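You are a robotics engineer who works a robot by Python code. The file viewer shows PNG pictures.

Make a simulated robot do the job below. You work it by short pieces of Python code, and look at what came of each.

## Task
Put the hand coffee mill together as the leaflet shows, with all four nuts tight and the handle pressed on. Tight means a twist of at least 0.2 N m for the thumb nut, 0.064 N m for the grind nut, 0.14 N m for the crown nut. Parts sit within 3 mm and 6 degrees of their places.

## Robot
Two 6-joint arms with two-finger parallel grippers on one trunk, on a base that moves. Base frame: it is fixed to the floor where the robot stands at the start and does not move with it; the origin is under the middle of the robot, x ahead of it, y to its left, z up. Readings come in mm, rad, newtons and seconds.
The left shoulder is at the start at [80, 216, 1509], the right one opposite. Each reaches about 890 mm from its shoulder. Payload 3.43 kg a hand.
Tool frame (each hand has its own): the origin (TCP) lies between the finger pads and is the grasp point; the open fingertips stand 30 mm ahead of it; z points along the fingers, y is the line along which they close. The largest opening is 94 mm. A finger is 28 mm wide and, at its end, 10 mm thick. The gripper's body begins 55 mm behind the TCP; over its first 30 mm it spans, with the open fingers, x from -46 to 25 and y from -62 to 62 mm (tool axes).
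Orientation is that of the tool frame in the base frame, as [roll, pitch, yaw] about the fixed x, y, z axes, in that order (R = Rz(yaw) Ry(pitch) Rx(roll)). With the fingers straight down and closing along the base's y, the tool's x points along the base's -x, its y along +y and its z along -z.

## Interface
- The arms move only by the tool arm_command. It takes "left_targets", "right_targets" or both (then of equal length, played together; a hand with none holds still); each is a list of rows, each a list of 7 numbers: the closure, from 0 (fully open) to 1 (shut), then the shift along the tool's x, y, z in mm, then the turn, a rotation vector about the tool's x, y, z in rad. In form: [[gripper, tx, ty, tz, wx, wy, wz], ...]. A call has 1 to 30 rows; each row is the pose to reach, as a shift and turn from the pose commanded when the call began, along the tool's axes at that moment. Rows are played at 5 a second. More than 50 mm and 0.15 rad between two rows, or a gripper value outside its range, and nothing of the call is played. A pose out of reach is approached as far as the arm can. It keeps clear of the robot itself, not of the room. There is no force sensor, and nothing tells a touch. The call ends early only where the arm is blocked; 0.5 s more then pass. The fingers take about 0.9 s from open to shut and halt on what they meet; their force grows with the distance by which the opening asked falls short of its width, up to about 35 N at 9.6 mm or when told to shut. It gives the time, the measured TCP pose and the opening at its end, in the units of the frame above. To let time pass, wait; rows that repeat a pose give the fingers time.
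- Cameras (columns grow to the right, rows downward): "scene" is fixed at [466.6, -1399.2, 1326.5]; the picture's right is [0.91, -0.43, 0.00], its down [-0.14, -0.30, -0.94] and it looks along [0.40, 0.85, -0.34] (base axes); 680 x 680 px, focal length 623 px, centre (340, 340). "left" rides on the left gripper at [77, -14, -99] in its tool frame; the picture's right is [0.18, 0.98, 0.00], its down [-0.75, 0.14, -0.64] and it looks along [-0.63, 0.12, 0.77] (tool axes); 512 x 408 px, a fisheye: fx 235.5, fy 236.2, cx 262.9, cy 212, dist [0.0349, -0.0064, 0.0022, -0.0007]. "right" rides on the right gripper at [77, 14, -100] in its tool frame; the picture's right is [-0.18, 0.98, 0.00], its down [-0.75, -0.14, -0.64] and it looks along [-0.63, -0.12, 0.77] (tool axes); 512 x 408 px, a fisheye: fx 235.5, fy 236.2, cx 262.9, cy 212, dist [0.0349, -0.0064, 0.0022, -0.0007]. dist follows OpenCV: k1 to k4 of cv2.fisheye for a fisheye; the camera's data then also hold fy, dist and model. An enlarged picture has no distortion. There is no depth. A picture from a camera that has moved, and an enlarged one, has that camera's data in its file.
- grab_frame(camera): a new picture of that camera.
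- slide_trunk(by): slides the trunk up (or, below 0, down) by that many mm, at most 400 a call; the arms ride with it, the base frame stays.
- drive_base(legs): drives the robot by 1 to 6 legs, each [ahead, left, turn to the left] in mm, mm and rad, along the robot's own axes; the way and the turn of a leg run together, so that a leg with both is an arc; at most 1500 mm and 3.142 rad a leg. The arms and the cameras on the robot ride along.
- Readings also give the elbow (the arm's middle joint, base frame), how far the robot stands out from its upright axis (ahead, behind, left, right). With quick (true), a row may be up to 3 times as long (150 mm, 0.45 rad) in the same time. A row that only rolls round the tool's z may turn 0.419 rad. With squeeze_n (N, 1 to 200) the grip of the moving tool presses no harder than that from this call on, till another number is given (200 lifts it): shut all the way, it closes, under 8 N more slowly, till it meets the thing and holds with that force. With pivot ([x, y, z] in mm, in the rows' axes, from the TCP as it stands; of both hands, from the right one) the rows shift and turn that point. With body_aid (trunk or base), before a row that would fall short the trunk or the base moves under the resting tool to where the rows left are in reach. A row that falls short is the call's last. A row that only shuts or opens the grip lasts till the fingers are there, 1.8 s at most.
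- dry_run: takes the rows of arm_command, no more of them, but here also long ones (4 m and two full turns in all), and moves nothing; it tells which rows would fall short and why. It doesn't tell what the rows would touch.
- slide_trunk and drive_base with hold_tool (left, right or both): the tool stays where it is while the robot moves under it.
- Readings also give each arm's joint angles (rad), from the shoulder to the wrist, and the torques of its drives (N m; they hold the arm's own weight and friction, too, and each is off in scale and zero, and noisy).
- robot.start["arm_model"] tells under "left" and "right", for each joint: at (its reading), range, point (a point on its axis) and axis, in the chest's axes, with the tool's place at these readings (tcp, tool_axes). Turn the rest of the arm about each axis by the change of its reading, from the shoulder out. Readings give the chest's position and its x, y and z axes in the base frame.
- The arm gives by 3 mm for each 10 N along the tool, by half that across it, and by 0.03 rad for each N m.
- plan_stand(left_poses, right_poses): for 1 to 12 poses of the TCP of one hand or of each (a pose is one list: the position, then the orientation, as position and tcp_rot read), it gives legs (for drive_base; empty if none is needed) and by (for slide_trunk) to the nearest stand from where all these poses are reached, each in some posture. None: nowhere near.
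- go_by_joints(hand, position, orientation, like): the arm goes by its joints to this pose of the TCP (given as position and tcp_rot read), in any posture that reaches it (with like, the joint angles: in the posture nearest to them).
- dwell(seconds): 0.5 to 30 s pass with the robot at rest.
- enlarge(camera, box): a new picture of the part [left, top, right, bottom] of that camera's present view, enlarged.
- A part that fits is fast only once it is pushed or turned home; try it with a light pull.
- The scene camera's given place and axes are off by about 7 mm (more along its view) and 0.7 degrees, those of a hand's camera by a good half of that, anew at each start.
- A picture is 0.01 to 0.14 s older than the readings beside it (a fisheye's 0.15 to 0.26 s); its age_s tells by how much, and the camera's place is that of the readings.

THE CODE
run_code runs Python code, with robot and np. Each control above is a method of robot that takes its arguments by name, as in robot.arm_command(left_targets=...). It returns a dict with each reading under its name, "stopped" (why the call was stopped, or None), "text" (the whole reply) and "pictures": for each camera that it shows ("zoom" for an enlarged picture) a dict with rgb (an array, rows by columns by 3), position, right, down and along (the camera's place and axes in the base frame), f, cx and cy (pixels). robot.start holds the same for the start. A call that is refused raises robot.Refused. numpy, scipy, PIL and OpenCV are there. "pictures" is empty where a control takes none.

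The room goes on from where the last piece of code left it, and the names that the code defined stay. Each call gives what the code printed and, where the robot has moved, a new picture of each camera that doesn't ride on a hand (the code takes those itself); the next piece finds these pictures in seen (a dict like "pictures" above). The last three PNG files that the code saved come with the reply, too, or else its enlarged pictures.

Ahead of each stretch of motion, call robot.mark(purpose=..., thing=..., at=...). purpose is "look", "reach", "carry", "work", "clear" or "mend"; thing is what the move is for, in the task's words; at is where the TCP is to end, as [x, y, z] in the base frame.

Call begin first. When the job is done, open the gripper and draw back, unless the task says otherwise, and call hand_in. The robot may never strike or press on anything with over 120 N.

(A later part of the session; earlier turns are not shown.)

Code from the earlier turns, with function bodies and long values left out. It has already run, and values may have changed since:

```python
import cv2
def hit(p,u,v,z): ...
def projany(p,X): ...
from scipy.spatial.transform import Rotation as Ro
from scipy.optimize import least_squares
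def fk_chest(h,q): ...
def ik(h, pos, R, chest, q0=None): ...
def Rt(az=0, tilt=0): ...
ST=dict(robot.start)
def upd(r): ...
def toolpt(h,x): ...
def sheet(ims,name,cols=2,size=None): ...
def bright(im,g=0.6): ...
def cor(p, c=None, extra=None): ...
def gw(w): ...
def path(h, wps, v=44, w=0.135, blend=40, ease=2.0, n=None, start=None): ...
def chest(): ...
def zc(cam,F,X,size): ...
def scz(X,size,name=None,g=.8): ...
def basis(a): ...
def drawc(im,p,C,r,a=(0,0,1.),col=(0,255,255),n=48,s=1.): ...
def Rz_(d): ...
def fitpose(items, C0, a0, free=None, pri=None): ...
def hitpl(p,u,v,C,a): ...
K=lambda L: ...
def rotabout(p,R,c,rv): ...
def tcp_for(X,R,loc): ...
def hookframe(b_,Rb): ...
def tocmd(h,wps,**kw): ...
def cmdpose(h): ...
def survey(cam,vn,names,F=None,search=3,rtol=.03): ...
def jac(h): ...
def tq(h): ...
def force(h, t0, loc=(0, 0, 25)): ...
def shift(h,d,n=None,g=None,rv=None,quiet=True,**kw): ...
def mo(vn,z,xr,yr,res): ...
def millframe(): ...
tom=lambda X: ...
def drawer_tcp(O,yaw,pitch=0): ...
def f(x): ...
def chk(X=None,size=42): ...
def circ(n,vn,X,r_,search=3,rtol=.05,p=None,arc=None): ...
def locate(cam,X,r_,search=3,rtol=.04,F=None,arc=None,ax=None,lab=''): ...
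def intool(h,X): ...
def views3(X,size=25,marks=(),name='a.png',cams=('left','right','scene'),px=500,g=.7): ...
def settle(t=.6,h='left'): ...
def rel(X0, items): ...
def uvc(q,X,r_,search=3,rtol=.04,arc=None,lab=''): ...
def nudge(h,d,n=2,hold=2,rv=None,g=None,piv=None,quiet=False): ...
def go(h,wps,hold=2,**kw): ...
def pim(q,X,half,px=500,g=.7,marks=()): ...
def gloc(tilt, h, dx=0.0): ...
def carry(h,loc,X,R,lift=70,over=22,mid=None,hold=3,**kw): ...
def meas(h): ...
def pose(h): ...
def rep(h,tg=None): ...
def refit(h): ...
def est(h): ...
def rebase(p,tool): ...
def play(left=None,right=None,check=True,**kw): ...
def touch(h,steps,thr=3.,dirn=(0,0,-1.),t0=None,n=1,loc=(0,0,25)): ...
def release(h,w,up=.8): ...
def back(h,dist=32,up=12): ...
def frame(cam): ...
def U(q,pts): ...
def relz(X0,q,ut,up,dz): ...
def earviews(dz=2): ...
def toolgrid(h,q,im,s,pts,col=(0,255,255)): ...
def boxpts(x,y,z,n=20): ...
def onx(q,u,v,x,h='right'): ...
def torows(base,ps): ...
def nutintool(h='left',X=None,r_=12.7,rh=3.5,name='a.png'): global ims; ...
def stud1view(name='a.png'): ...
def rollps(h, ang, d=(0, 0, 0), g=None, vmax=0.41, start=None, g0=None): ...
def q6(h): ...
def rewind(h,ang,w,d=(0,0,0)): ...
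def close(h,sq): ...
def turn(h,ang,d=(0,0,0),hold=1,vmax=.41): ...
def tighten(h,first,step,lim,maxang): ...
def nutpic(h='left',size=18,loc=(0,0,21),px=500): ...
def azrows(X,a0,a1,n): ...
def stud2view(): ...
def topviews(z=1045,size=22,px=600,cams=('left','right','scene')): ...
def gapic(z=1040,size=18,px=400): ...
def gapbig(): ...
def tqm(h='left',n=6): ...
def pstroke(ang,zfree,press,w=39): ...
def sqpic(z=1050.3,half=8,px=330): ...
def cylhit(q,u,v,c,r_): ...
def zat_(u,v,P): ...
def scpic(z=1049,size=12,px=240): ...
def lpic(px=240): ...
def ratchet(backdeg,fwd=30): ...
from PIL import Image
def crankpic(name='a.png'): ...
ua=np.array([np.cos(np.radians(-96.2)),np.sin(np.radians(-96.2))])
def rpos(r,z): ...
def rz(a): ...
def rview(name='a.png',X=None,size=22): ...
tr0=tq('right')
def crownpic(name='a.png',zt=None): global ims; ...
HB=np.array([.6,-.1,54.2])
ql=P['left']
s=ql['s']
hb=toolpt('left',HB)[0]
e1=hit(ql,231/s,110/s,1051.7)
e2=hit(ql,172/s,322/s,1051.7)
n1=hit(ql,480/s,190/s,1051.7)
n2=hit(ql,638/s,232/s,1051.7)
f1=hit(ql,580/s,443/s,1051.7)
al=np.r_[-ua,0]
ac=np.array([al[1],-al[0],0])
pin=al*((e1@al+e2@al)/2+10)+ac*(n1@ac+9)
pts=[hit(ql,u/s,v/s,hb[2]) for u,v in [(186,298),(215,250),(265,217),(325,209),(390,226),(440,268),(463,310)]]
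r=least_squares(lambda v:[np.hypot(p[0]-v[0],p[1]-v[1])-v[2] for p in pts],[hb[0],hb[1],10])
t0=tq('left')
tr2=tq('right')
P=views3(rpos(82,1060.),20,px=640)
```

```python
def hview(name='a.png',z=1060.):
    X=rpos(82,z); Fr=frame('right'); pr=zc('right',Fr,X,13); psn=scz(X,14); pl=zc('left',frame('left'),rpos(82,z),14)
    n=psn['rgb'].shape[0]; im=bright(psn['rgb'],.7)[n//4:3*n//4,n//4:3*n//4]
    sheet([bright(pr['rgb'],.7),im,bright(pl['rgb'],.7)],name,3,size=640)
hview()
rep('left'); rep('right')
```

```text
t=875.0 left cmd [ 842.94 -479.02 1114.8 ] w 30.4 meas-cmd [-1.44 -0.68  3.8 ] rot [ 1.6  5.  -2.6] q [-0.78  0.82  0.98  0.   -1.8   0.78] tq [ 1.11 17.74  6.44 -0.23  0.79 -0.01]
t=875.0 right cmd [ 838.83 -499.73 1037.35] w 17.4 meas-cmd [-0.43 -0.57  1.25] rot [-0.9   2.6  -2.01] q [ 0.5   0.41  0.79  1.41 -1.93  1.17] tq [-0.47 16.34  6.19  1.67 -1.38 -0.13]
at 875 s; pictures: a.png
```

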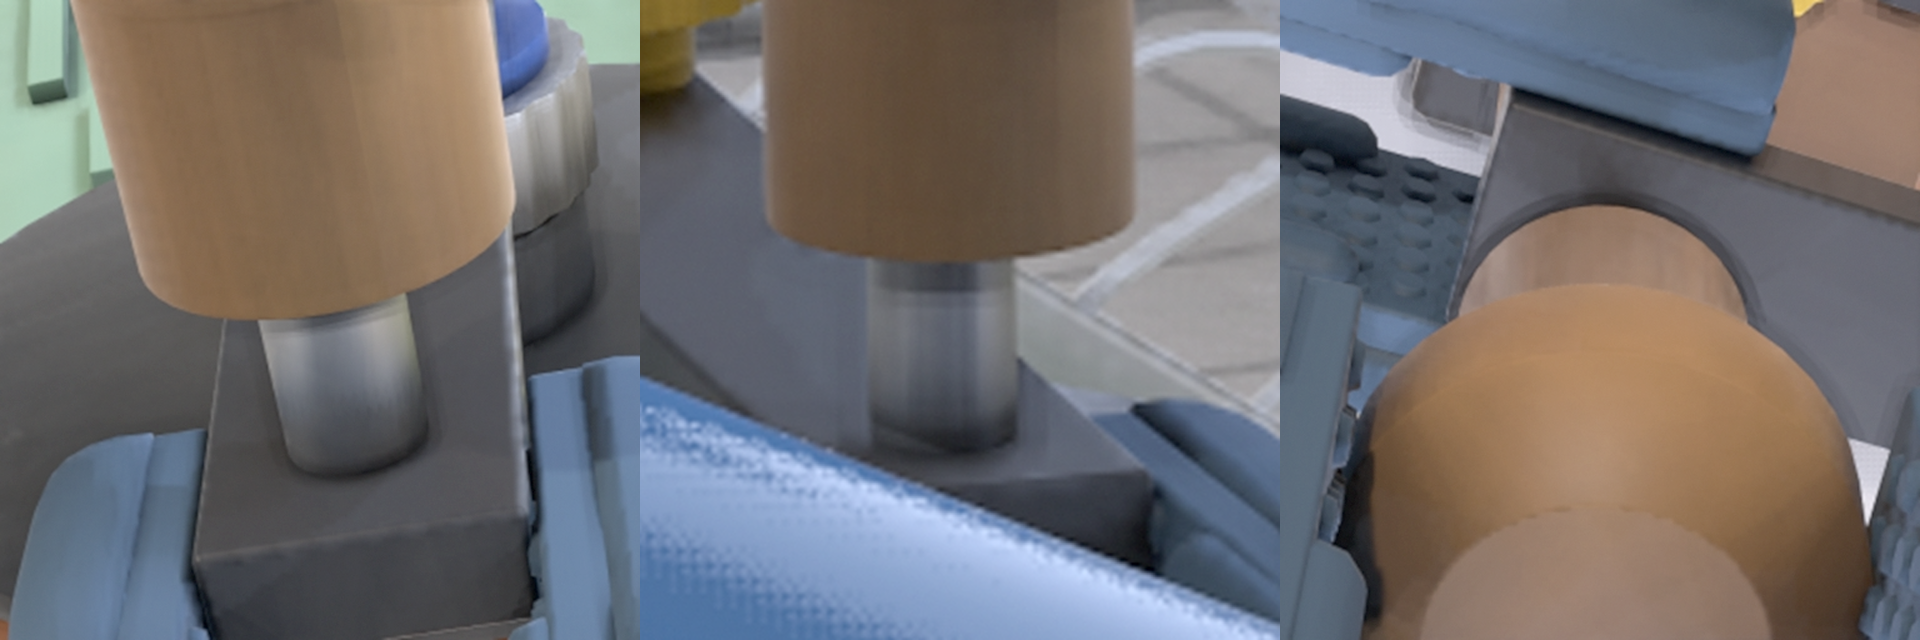

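```python
shift('left',[-1.0,.1,.6],n=1); print(force('left',t0,loc=HB),meas('left')[0],'right',force('right',tr2))
hview()
```

```text
[-0.28  0.38 -0.68] [ 841.7 -480.  1115.8] right [ 0.02 -0.78  0.01]
at 876 s; pictures: scene, a.png
```

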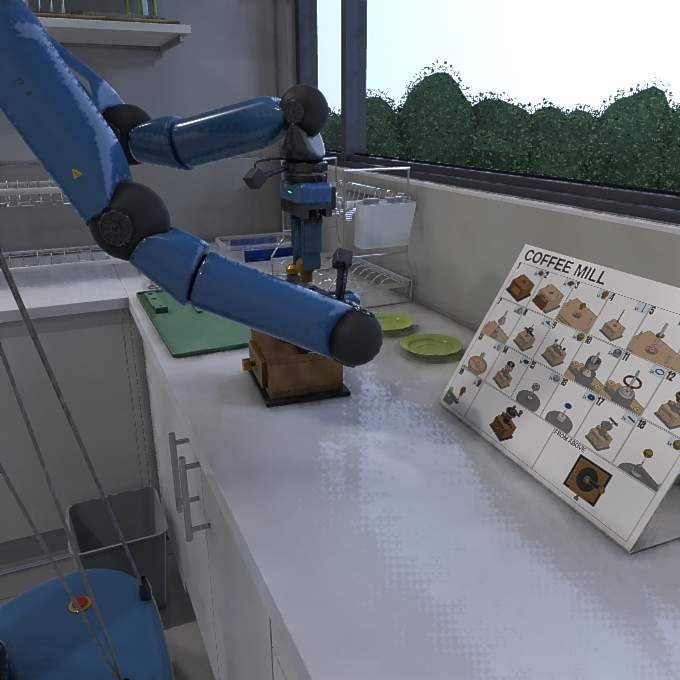

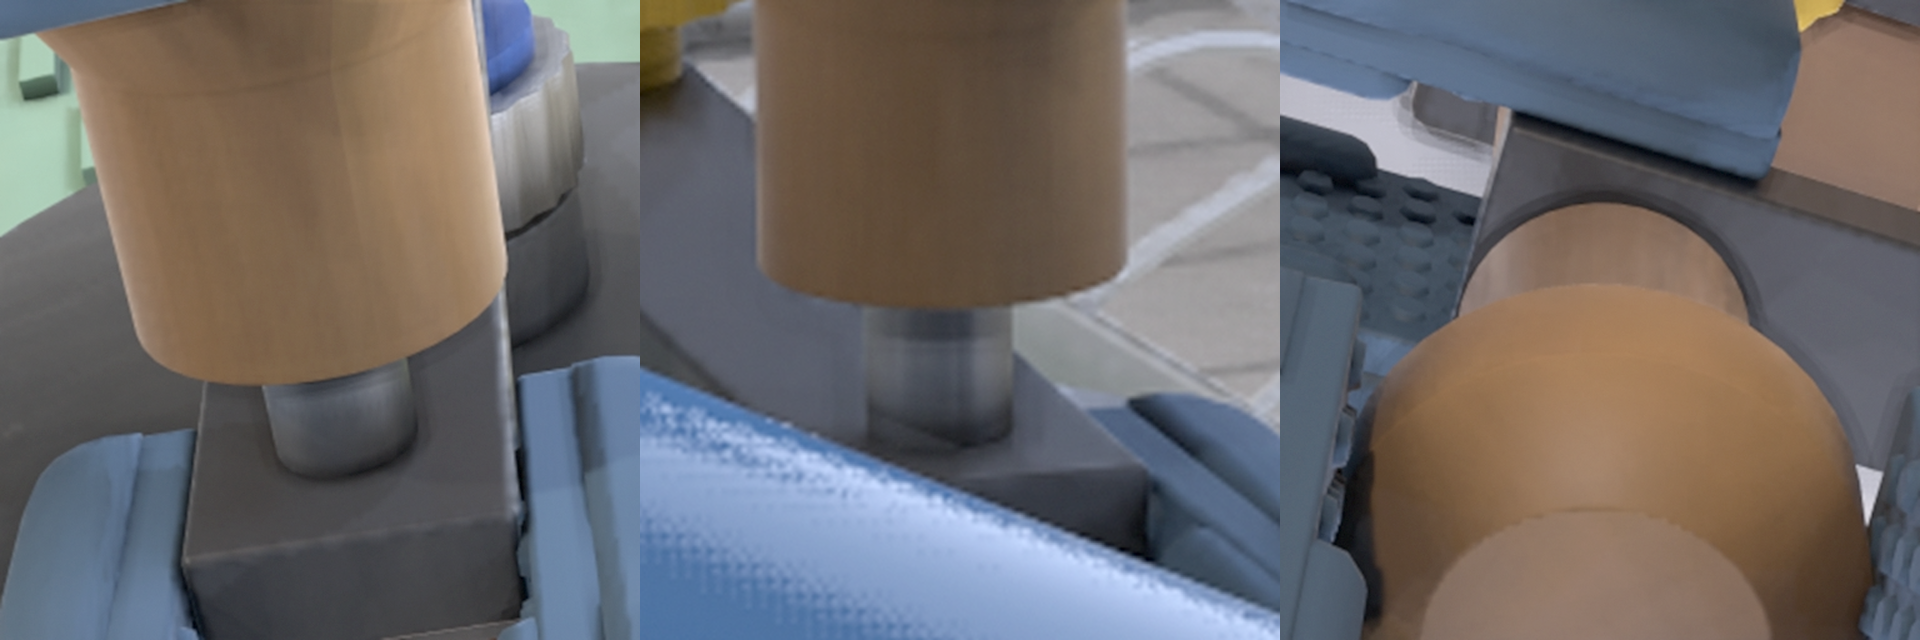

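```python
robot.mark(purpose='work',thing='handle',at=[841.9,-478.9,1105.])
touch('left',[3.5,2.5,2,2],thr=3,t0=t0,n=1,loc=HB)
print('right',force('right',tr2))
hview(z=1057.)
```

```text
step 3.5 cmd [ 841.94 -478.92 1111.9 ] dev [-0.34 -0.68 -0.6 ] F [-0.38  0.16  0.04]
  step 2.5 cmd [ 841.94 -478.92 1109.4 ] dev [ 0.16 -0.38  0.8 ] F [-0.3   0.25 -0.2 ]
  step 2 cmd [ 841.94 -478.92 1107.4 ] dev [-1.24  1.12 -0.1 ] F [-0.01 -1.43 -0.32]
  step 2 cmd [ 841.94 -478.92 1105.4 ] dev [-0.54  1.52  1.6 ] F [1.29 1.02 2.91]
right [-1.19 -0.85 -1.49]
at 878 s; pictures: scene, a.png
```

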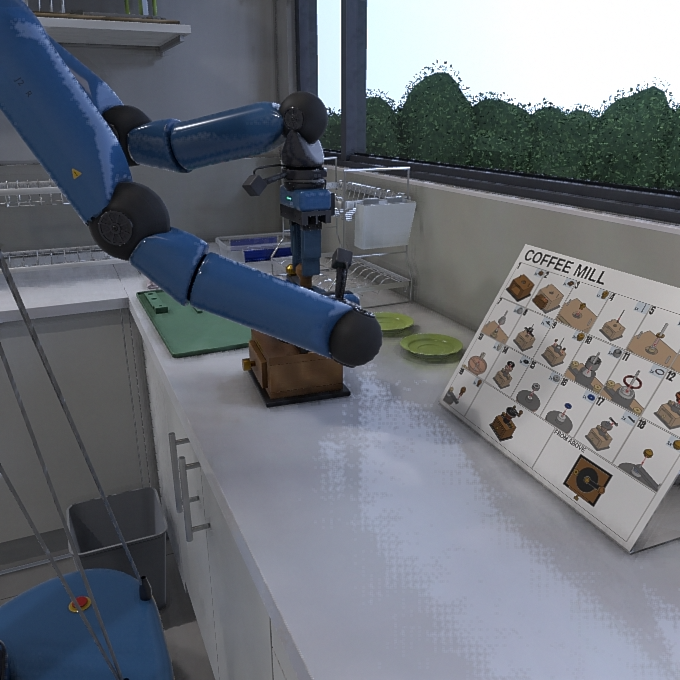

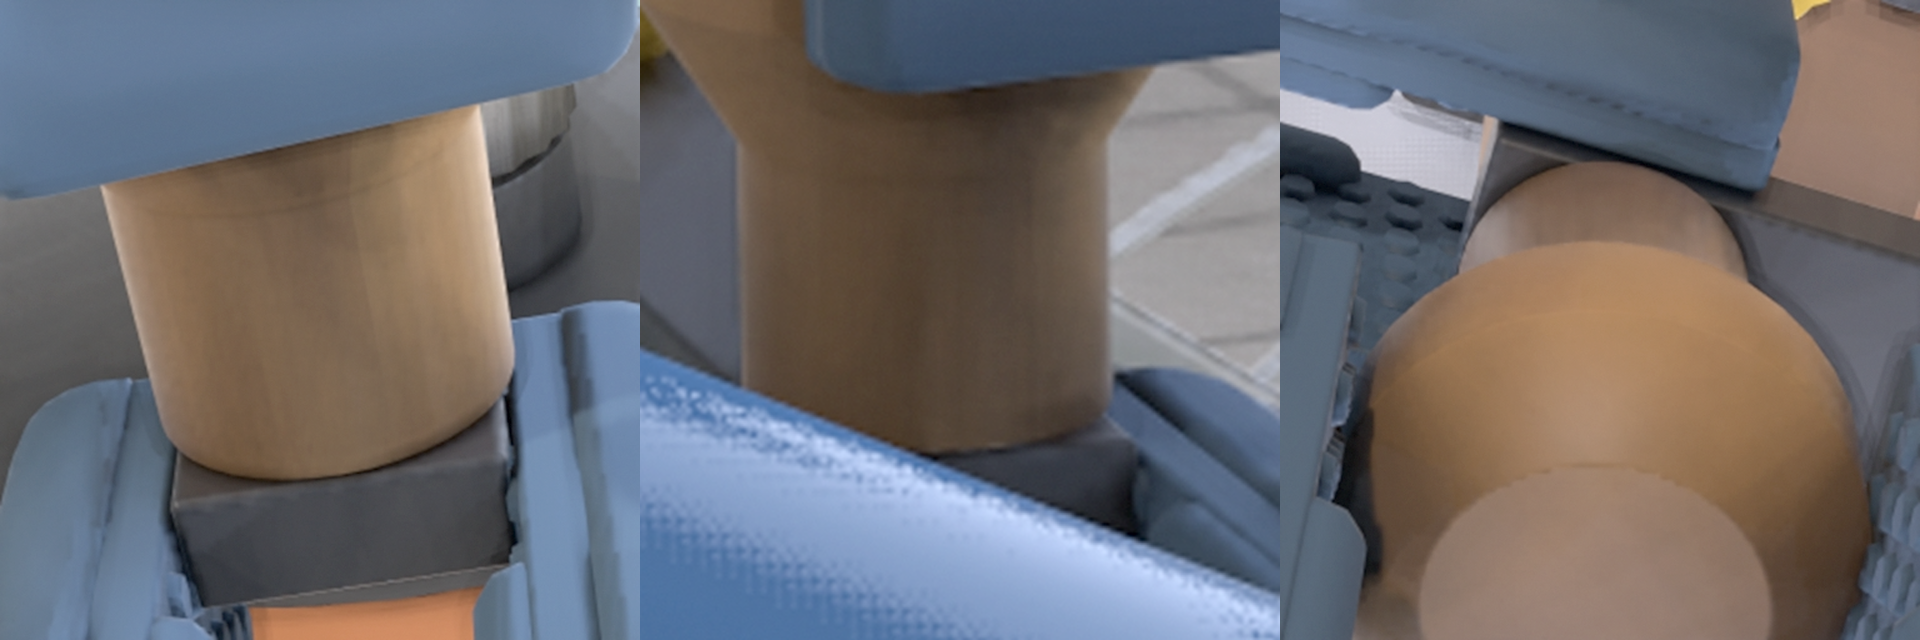

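```python
def both(dl,dr,n=3,hold=1,**kw):
    pl_,Rl=pose('left'); pr_,Rr=pose('right')
    L=path('left',[(pl_+np.array(dl,float),Rl)],n=n); Rr_=path('right',[(pr_+np.array(dr,float),Rr)],n=n)
    play(left=L+[L[-1]]*hold,right=Rr_+[Rr_[-1]]*hold,quiet=True,**kw)
    print('left',force('left',t0,loc=HB),meas('left')[0],'right',force('right',tr2,loc=(11,0,22)),meas('right')[0],ST['left_width'],ST['right_width'])
both([0,0,-4.5],[0,0,2.2],squeeze_n=35)
def mview(name='a.png'):
    X=rpos(45,1050); psn=scz(X,40); pr=zc('right',frame('right'),rpos(70,1052),26)
    sheet([bright(pr['rgb'],.7),bright(psn['rgb'],.7)],name,2,size=800)
mview()
```

```text
left [-3.05  2.52 11.43] [ 840.9 -479.4 1107.4] right [  3.25  -2.08 -10.62] [ 837.2 -500.5 1038.5] 30.4 17.0
at 879 s; pictures: scene, a.png
```

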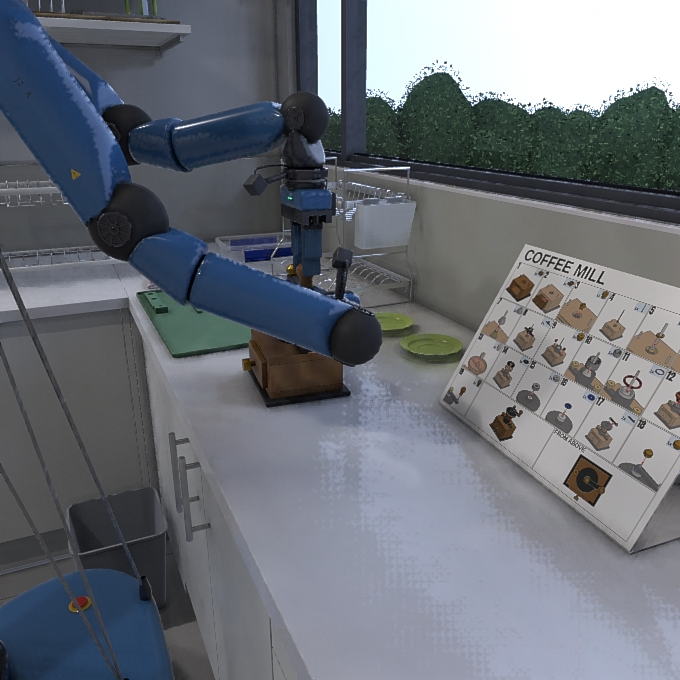

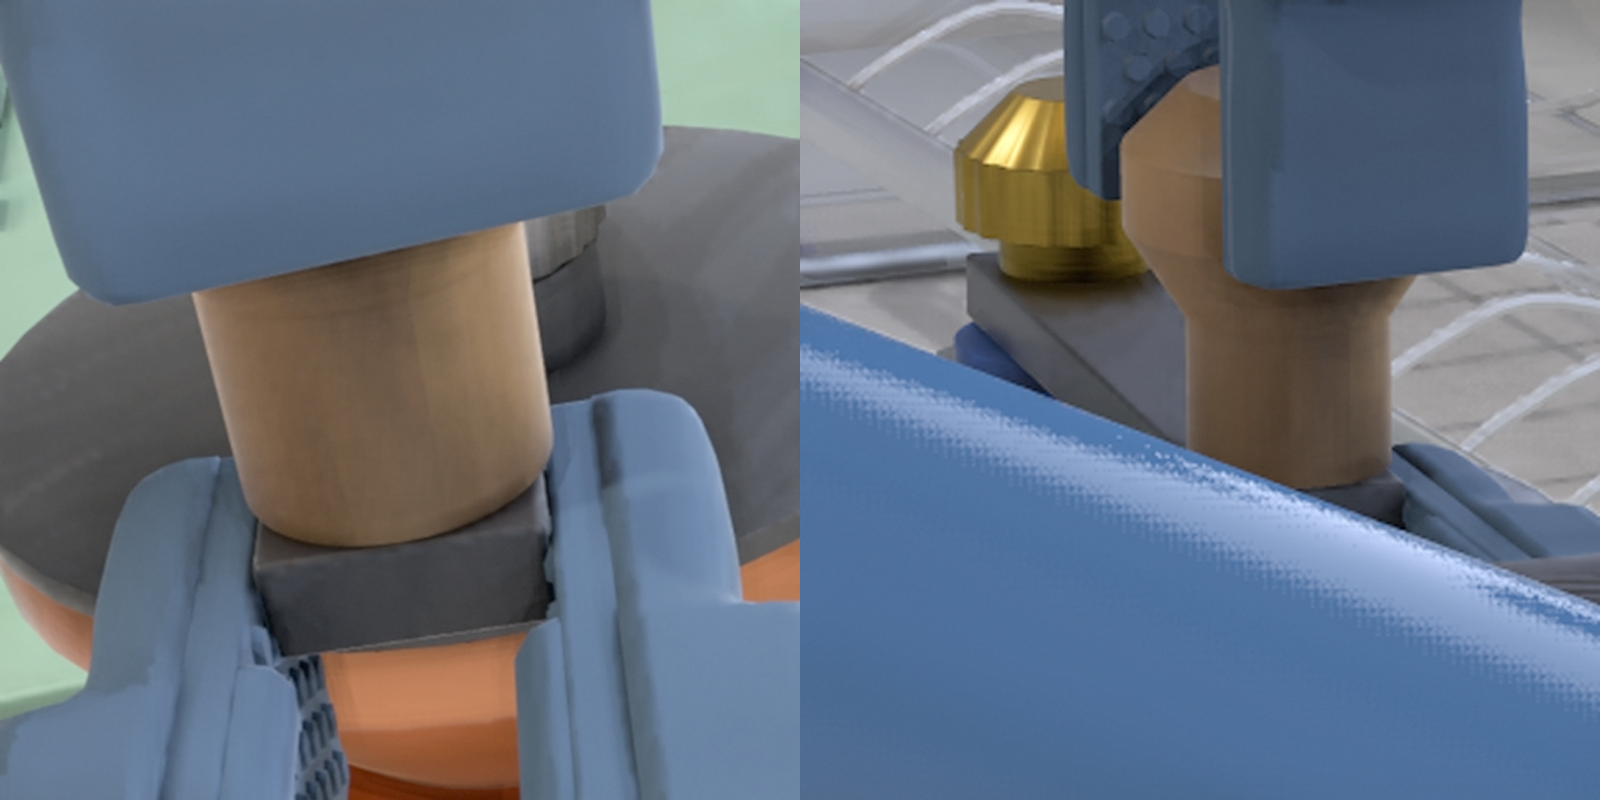

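```python
both([.5,-.4,-6],[0,0,3.],n=3,hold=3)
mview()
```

```text
left [-4.19  5.02 22.25] [ 842.9 -481.5 1106.5] right [  4.36  -4.65 -23.25] [ 838.1 -501.6 1038.5] 30.4 17.1
at 881 s; pictures: scene, a.png
```

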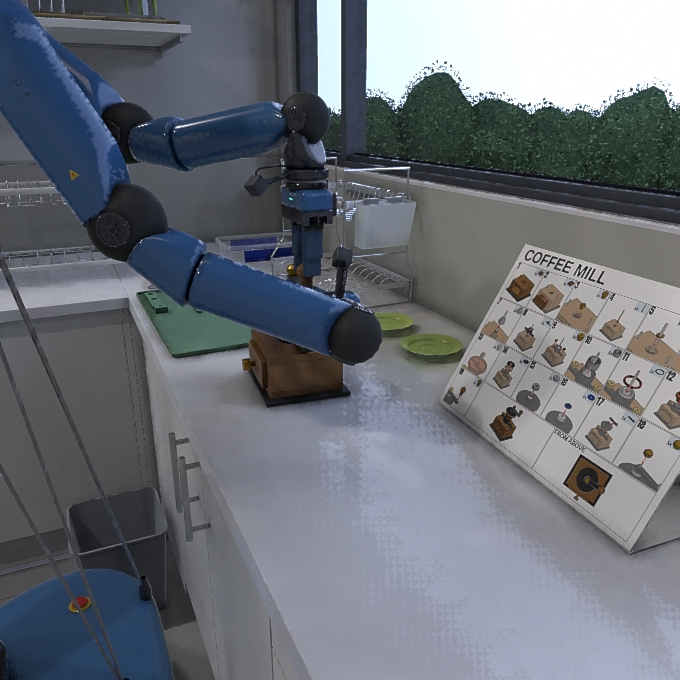

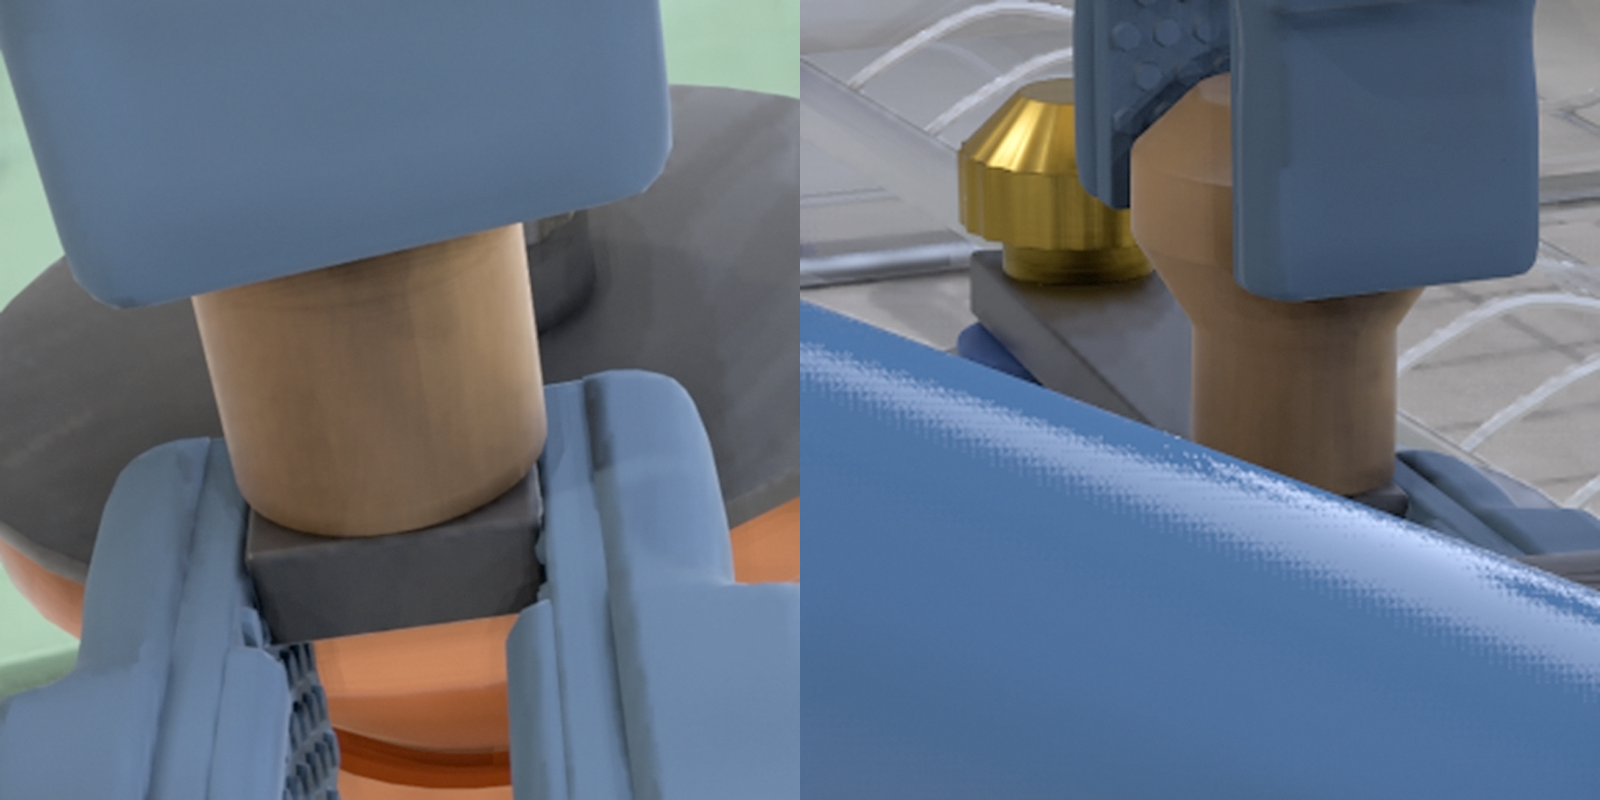

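```python
both([-.5,.4,12+3.2],[0,0,-5.2-.6],n=4,hold=2)
mview()
```

```text
left [ 1.92 -2.53 -5.21] [ 843.2 -480.1 1106.8] right [-1.61  1.87  2.82] [ 838.2 -501.5 1040.2] 30.4 17.0
at 882 s; pictures: scene, a.png
```

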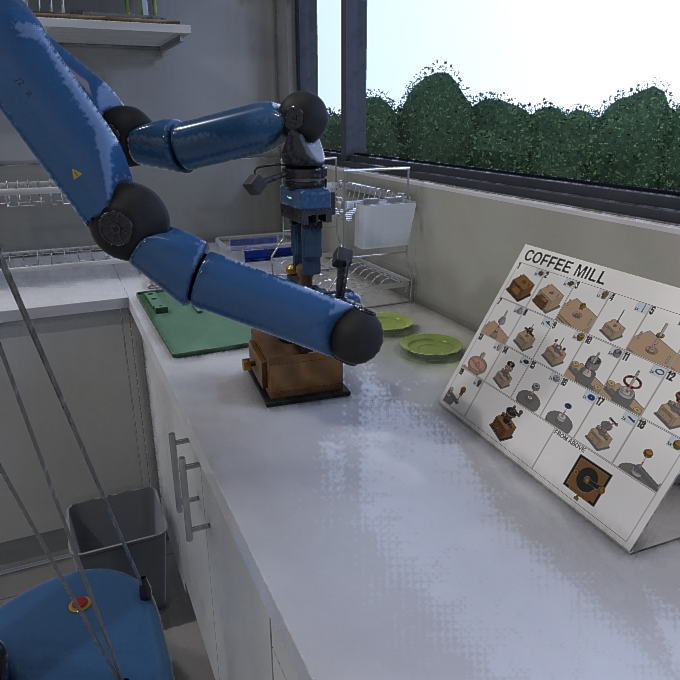

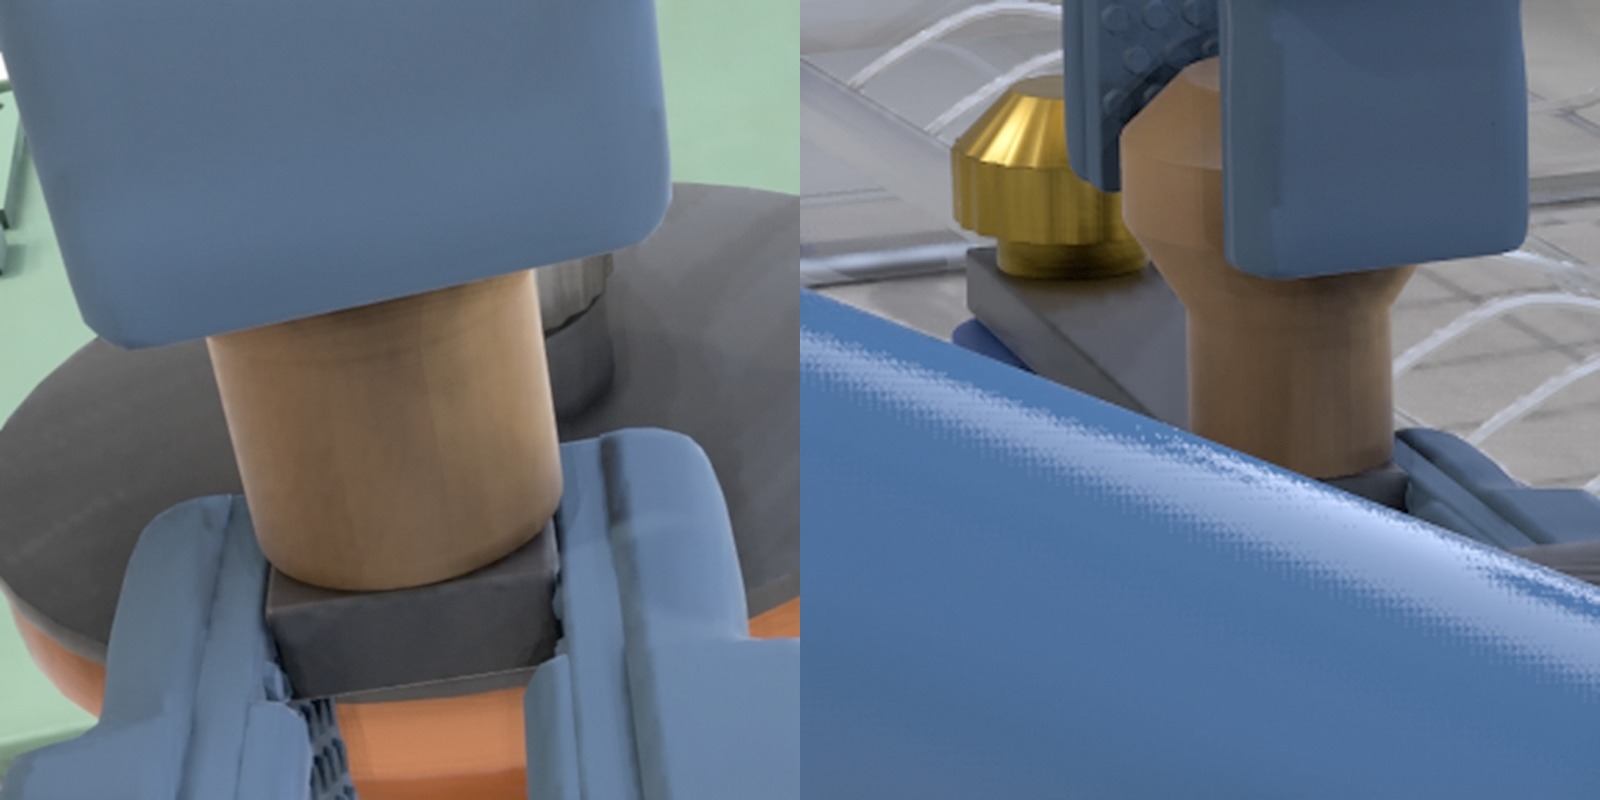

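```python
robot.mark(purpose='clear',thing='handle',at=[850,-470,1130])
pl_,Rl=pose('left'); pr_,Rr=pose('right')
L=[(pl_+[0,0,-2.8],Rl,1.),(pl_+[0,0,-2.8],Rl,gw(50)),(pl_+[0,0,-2.8],Rl,gw(60))]
play(left=L,quiet=True)
go('left',[(pl_+[0,0,22],Rl,gw(76))],hold=2,v=16)
F=frame('left'); Image.fromarray(F['rgb']).resize((1024,816)).save('b.png')
p1=zc('left',F,np.array([845,-440,936.]),110); p2=zc('left',F,rpos(45,1052),50)
q1=cor(p1); q2=cor(p2)
sheet([pim(q1,np.array([845,-420,936.]),120,900,g=.7),pim(q2,rpos(45,1052),60,900,g=.7)],'a.png',2)
print('right',force('right',tr0))
```

```text
t=885.0 left cmd [ 841.94 -478.92 1132.1 ] w 76.6 meas-cmd [-0.14 -0.18 -0.9 ] rot [-0.59  1.   -0.59] q [-0.78  0.82  1.02  0.   -1.84  0.78] tq [ 0.41 19.93  7.65 -0.06  0.04 -0.01]
right [ 0.07 -0.2   1.23]
at 885 s; pictures: scene, b.png, a.png
```

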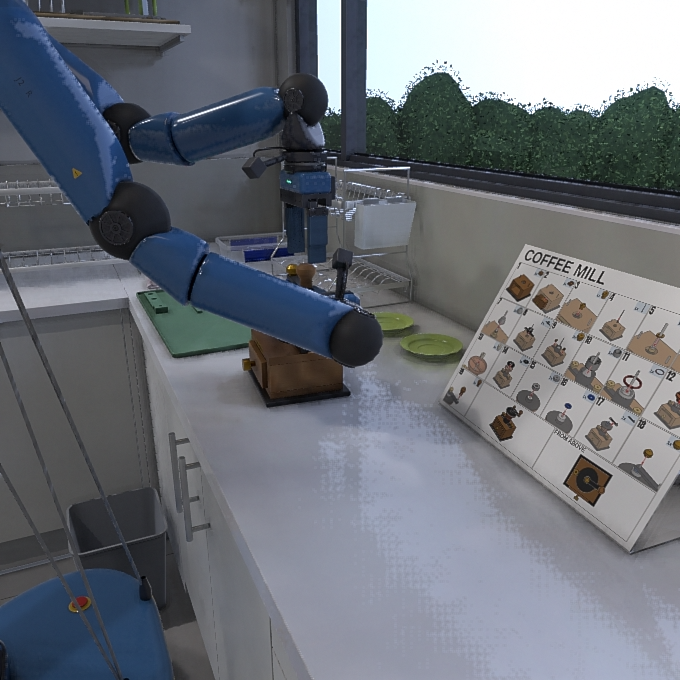

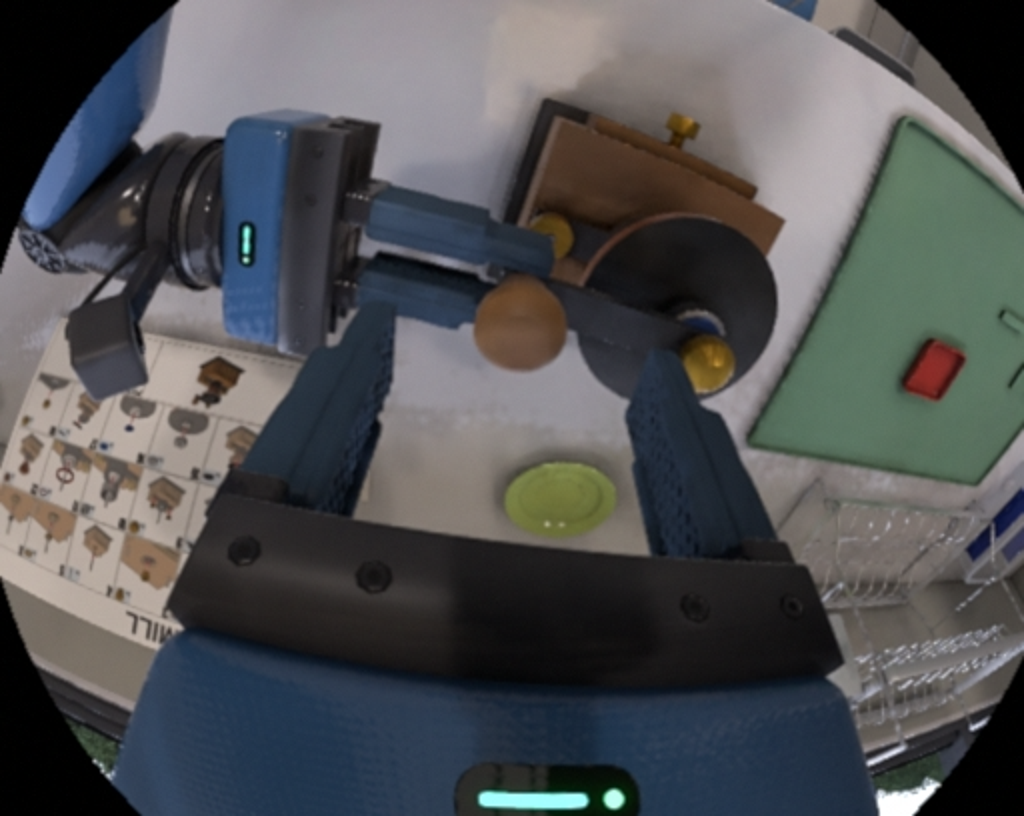

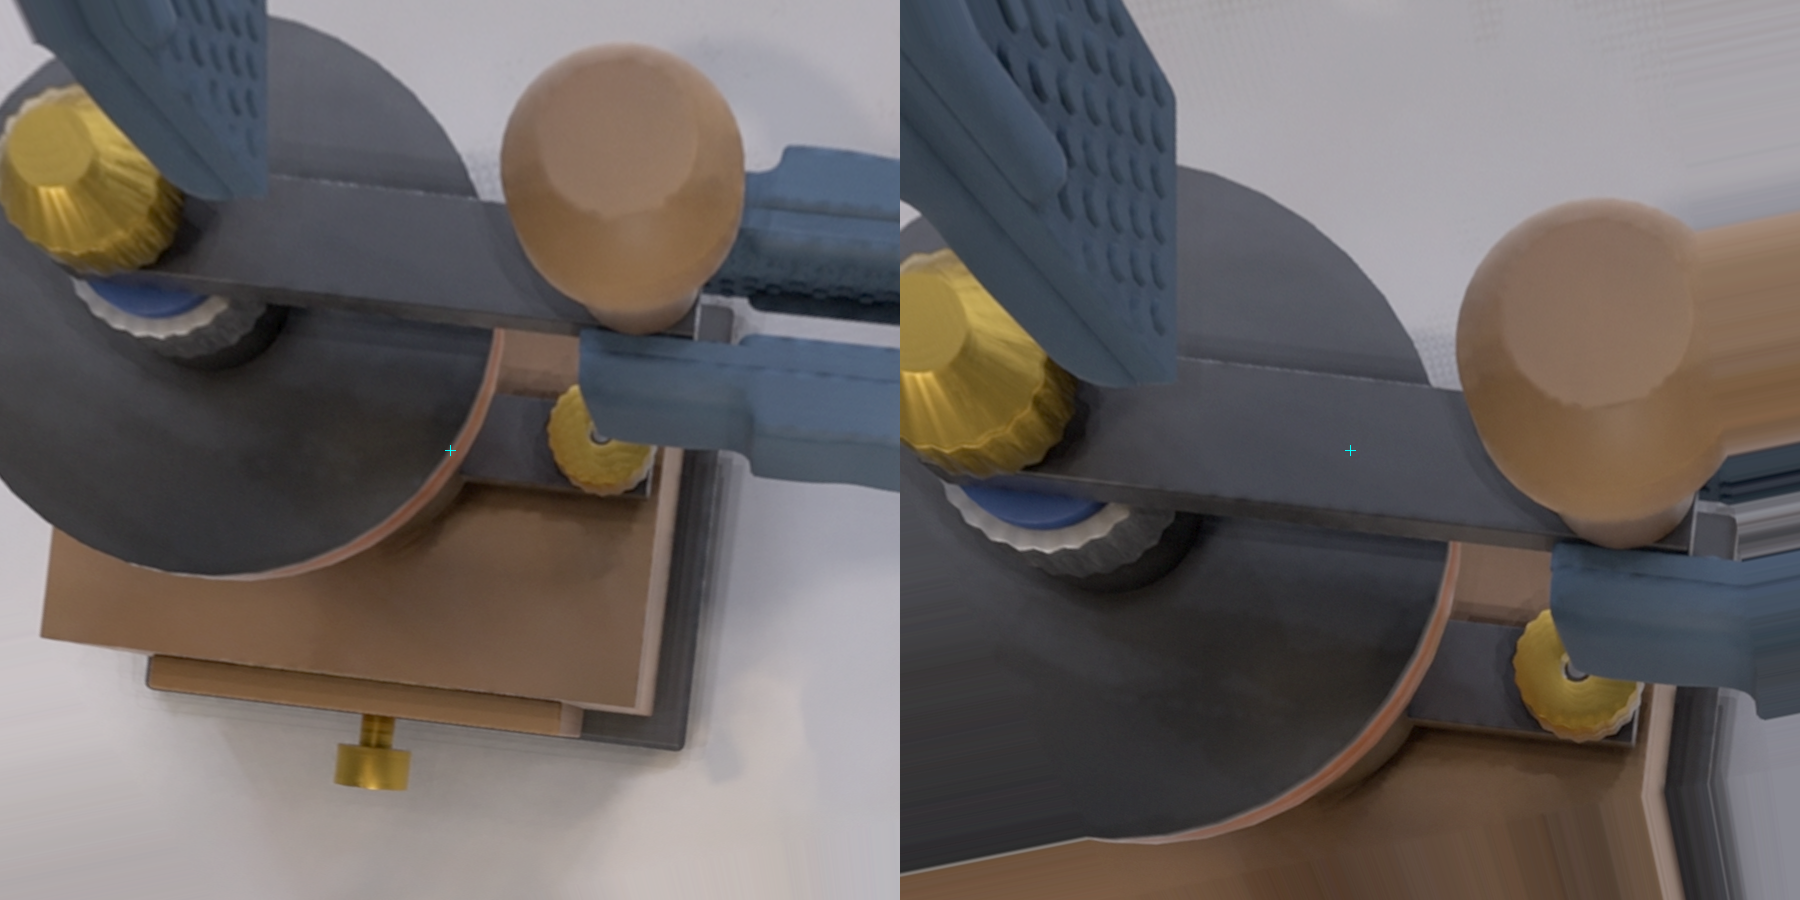

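```python
for k in ['S','L0','L1','g1','g2','Rf','Lf','lz','mz','mz2','TS','rr','HA','cb','ca','sc','lf']:
    p=globals()[k]; print(k,p['rgb'].shape,np.round(p['position']),np.round(p['along'],2),round(p['f']))
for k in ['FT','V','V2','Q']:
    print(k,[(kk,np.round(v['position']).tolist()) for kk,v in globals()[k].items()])
st=robot.start['pictures']
sheet([st['scene']['rgb'],np.vstack([st['left']['rgb'],st['right']['rgb']])],'a.png',2)
sheet([bright(globals()[k]['rgb'],.8) for k in ['L0','L1','g1','g2','TS','lz']],'b.png',3,size=600)
```

```text
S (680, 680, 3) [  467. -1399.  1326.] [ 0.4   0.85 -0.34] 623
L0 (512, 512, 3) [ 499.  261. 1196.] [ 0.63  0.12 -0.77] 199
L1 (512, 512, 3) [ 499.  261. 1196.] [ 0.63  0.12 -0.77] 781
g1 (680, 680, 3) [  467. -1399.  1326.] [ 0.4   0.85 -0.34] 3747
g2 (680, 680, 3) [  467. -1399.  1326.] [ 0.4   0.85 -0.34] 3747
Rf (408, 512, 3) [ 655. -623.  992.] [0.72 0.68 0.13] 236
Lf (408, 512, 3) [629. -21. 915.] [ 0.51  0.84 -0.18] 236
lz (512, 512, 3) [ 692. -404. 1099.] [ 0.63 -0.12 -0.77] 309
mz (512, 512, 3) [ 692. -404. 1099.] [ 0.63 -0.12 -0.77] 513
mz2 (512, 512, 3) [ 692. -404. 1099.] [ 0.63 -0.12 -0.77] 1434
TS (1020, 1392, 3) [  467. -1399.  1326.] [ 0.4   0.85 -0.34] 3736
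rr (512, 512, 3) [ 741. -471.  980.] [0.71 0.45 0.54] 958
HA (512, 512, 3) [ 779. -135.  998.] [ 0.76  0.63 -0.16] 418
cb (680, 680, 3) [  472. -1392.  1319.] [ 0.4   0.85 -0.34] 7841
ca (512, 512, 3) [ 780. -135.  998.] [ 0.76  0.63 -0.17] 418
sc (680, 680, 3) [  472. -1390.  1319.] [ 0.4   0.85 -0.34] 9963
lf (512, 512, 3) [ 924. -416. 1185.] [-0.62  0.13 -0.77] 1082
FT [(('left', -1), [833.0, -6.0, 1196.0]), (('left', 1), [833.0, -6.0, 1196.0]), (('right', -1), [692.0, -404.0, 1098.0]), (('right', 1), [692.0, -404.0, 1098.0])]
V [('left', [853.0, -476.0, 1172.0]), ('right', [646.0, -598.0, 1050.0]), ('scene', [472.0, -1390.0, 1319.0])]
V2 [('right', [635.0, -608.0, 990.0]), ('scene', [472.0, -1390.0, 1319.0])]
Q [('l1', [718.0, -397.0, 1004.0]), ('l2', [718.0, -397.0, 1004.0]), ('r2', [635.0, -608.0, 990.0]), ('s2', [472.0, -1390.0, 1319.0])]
at 885 s; pictures: a.png, b.png
```

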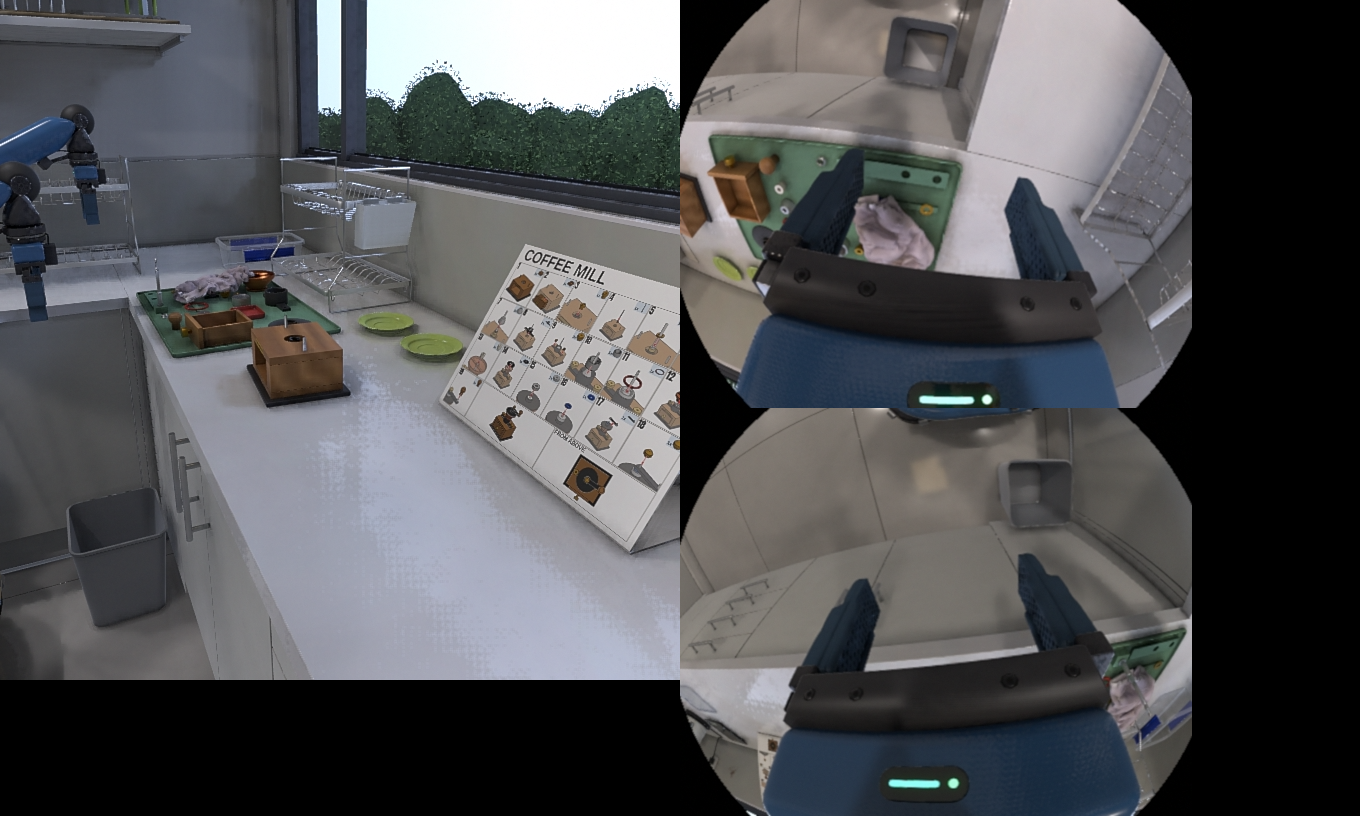

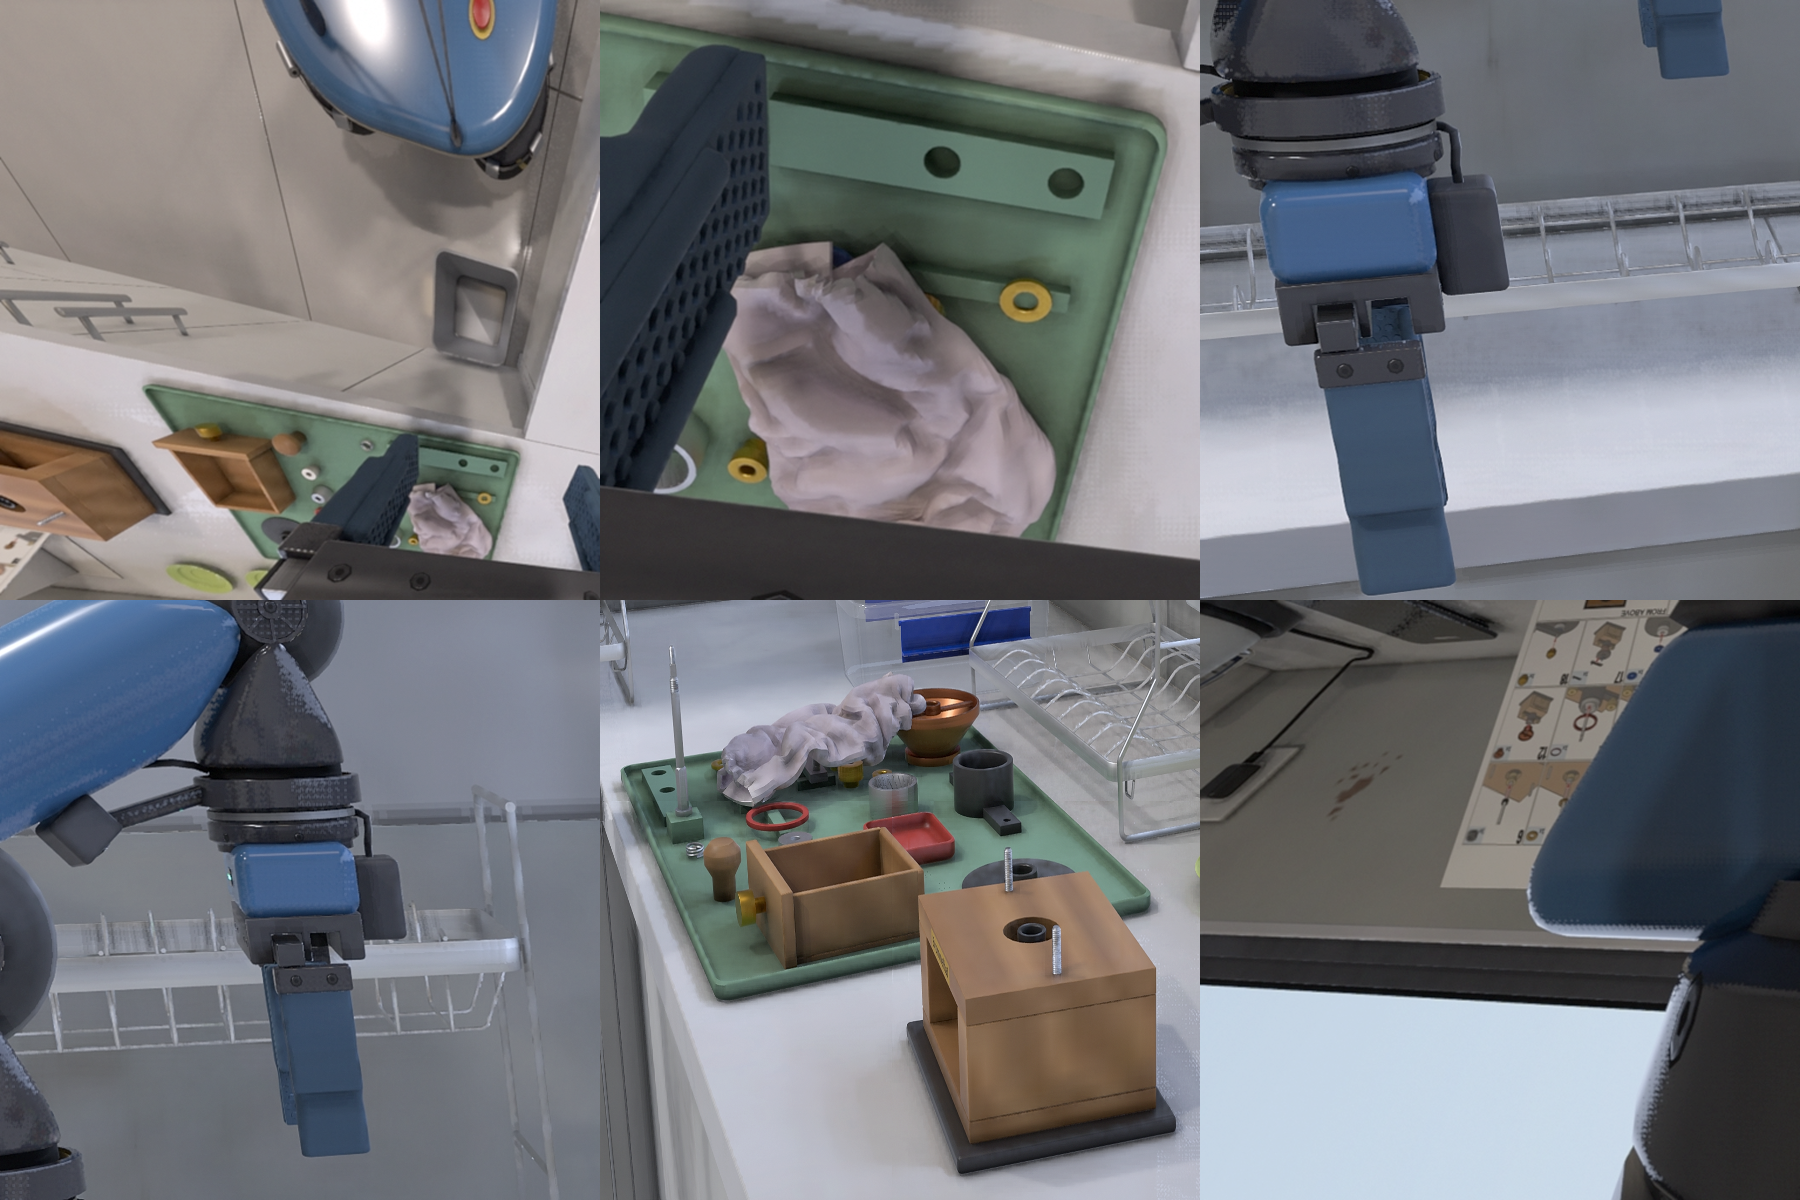

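```python
Sc=cor(frame('scene')); ch=chest(); Rc=Ro.from_euler('z',ch[3]).as_matrix()
def armpts(h,p,R,q0):
    q,e=ik(h,p,R,ch,q0); _,_,pts=fk_chest(h,q); W_=[Rc@x+np.array(ch[:3]) for x in pts]; return q,e,[W_[1],W_[3],W_[5],np.array(p,float)]
im=Sc['rgb'].copy(); cols=[(255,0,0),(0,255,0),(255,255,0),(0,255,255)]
for c,(p,R) in zip(cols,[((790,-600,1200),Rt(-125,-80)),((740,-610,1180),Rt(-135,-75)),((640,-590,1100),Rt(-150,-70)),((560,-620,1100),Rt(-160,-70))]):
    q,e,pts=armpts('right',p,R,ST['right_joint angles']); print(p,q.round(2),round(e,1),[x.round().tolist() for x in pts])
    uv=projany(Sc,np.array(pts)).astype(int)
    for a,b in zip(uv[:-1],uv[1:]): cv2.line(im,tuple(map(int,a)),tuple(map(int,b)),c,2)
for X in [(800,460,880),(870,230,870),(849,-398,1070)]: cv2.circle(im,tuple(map(int,projany(Sc,np.array(X,float))[0])),4,(255,0,255),-1)
Image.fromarray(im).resize((1020,1020)).save('a.png')
```

```text
(790, -600, 1200) [ 0.81  0.12  0.    1.83  1.48 -1.82  1.92] 0.0 [[409.0, -483.0, 1508.0], [463.0, -540.0, 1152.0], [674.0, -765.0, 1236.0], [790.0, -600.0, 1200.0]]
(740, -610, 1180) [ 0.94 -0.04  0.    2.01  1.39 -1.82  1.92] 0.0 [[409.0, -483.0, 1508.0], [421.0, -500.0, 1144.0], [600.0, -750.0, 1233.0], [740.0, -610.0, 1180.0]]
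(640, -590, 1100) [ 1.26 -0.4   0.    2.12  1.25 -1.83  1.64] 0.0 [[409.0, -483.0, 1508.0], [377.0, -381.0, 1160.0], [473.0, -686.0, 1170.0], [640.0, -590.0, 1100.0]]
(560, -620, 1100) [ 1.67 -0.45  0.    2.15  1.24 -2.01  1.53] 13.3 [[409.0, -483.0, 1508.0], [423.0, -361.0, 1165.0], [388.0, -679.0, 1169.0], [560.0, -620.0, 1100.0]]
at 885 s; pictures: a.png
```

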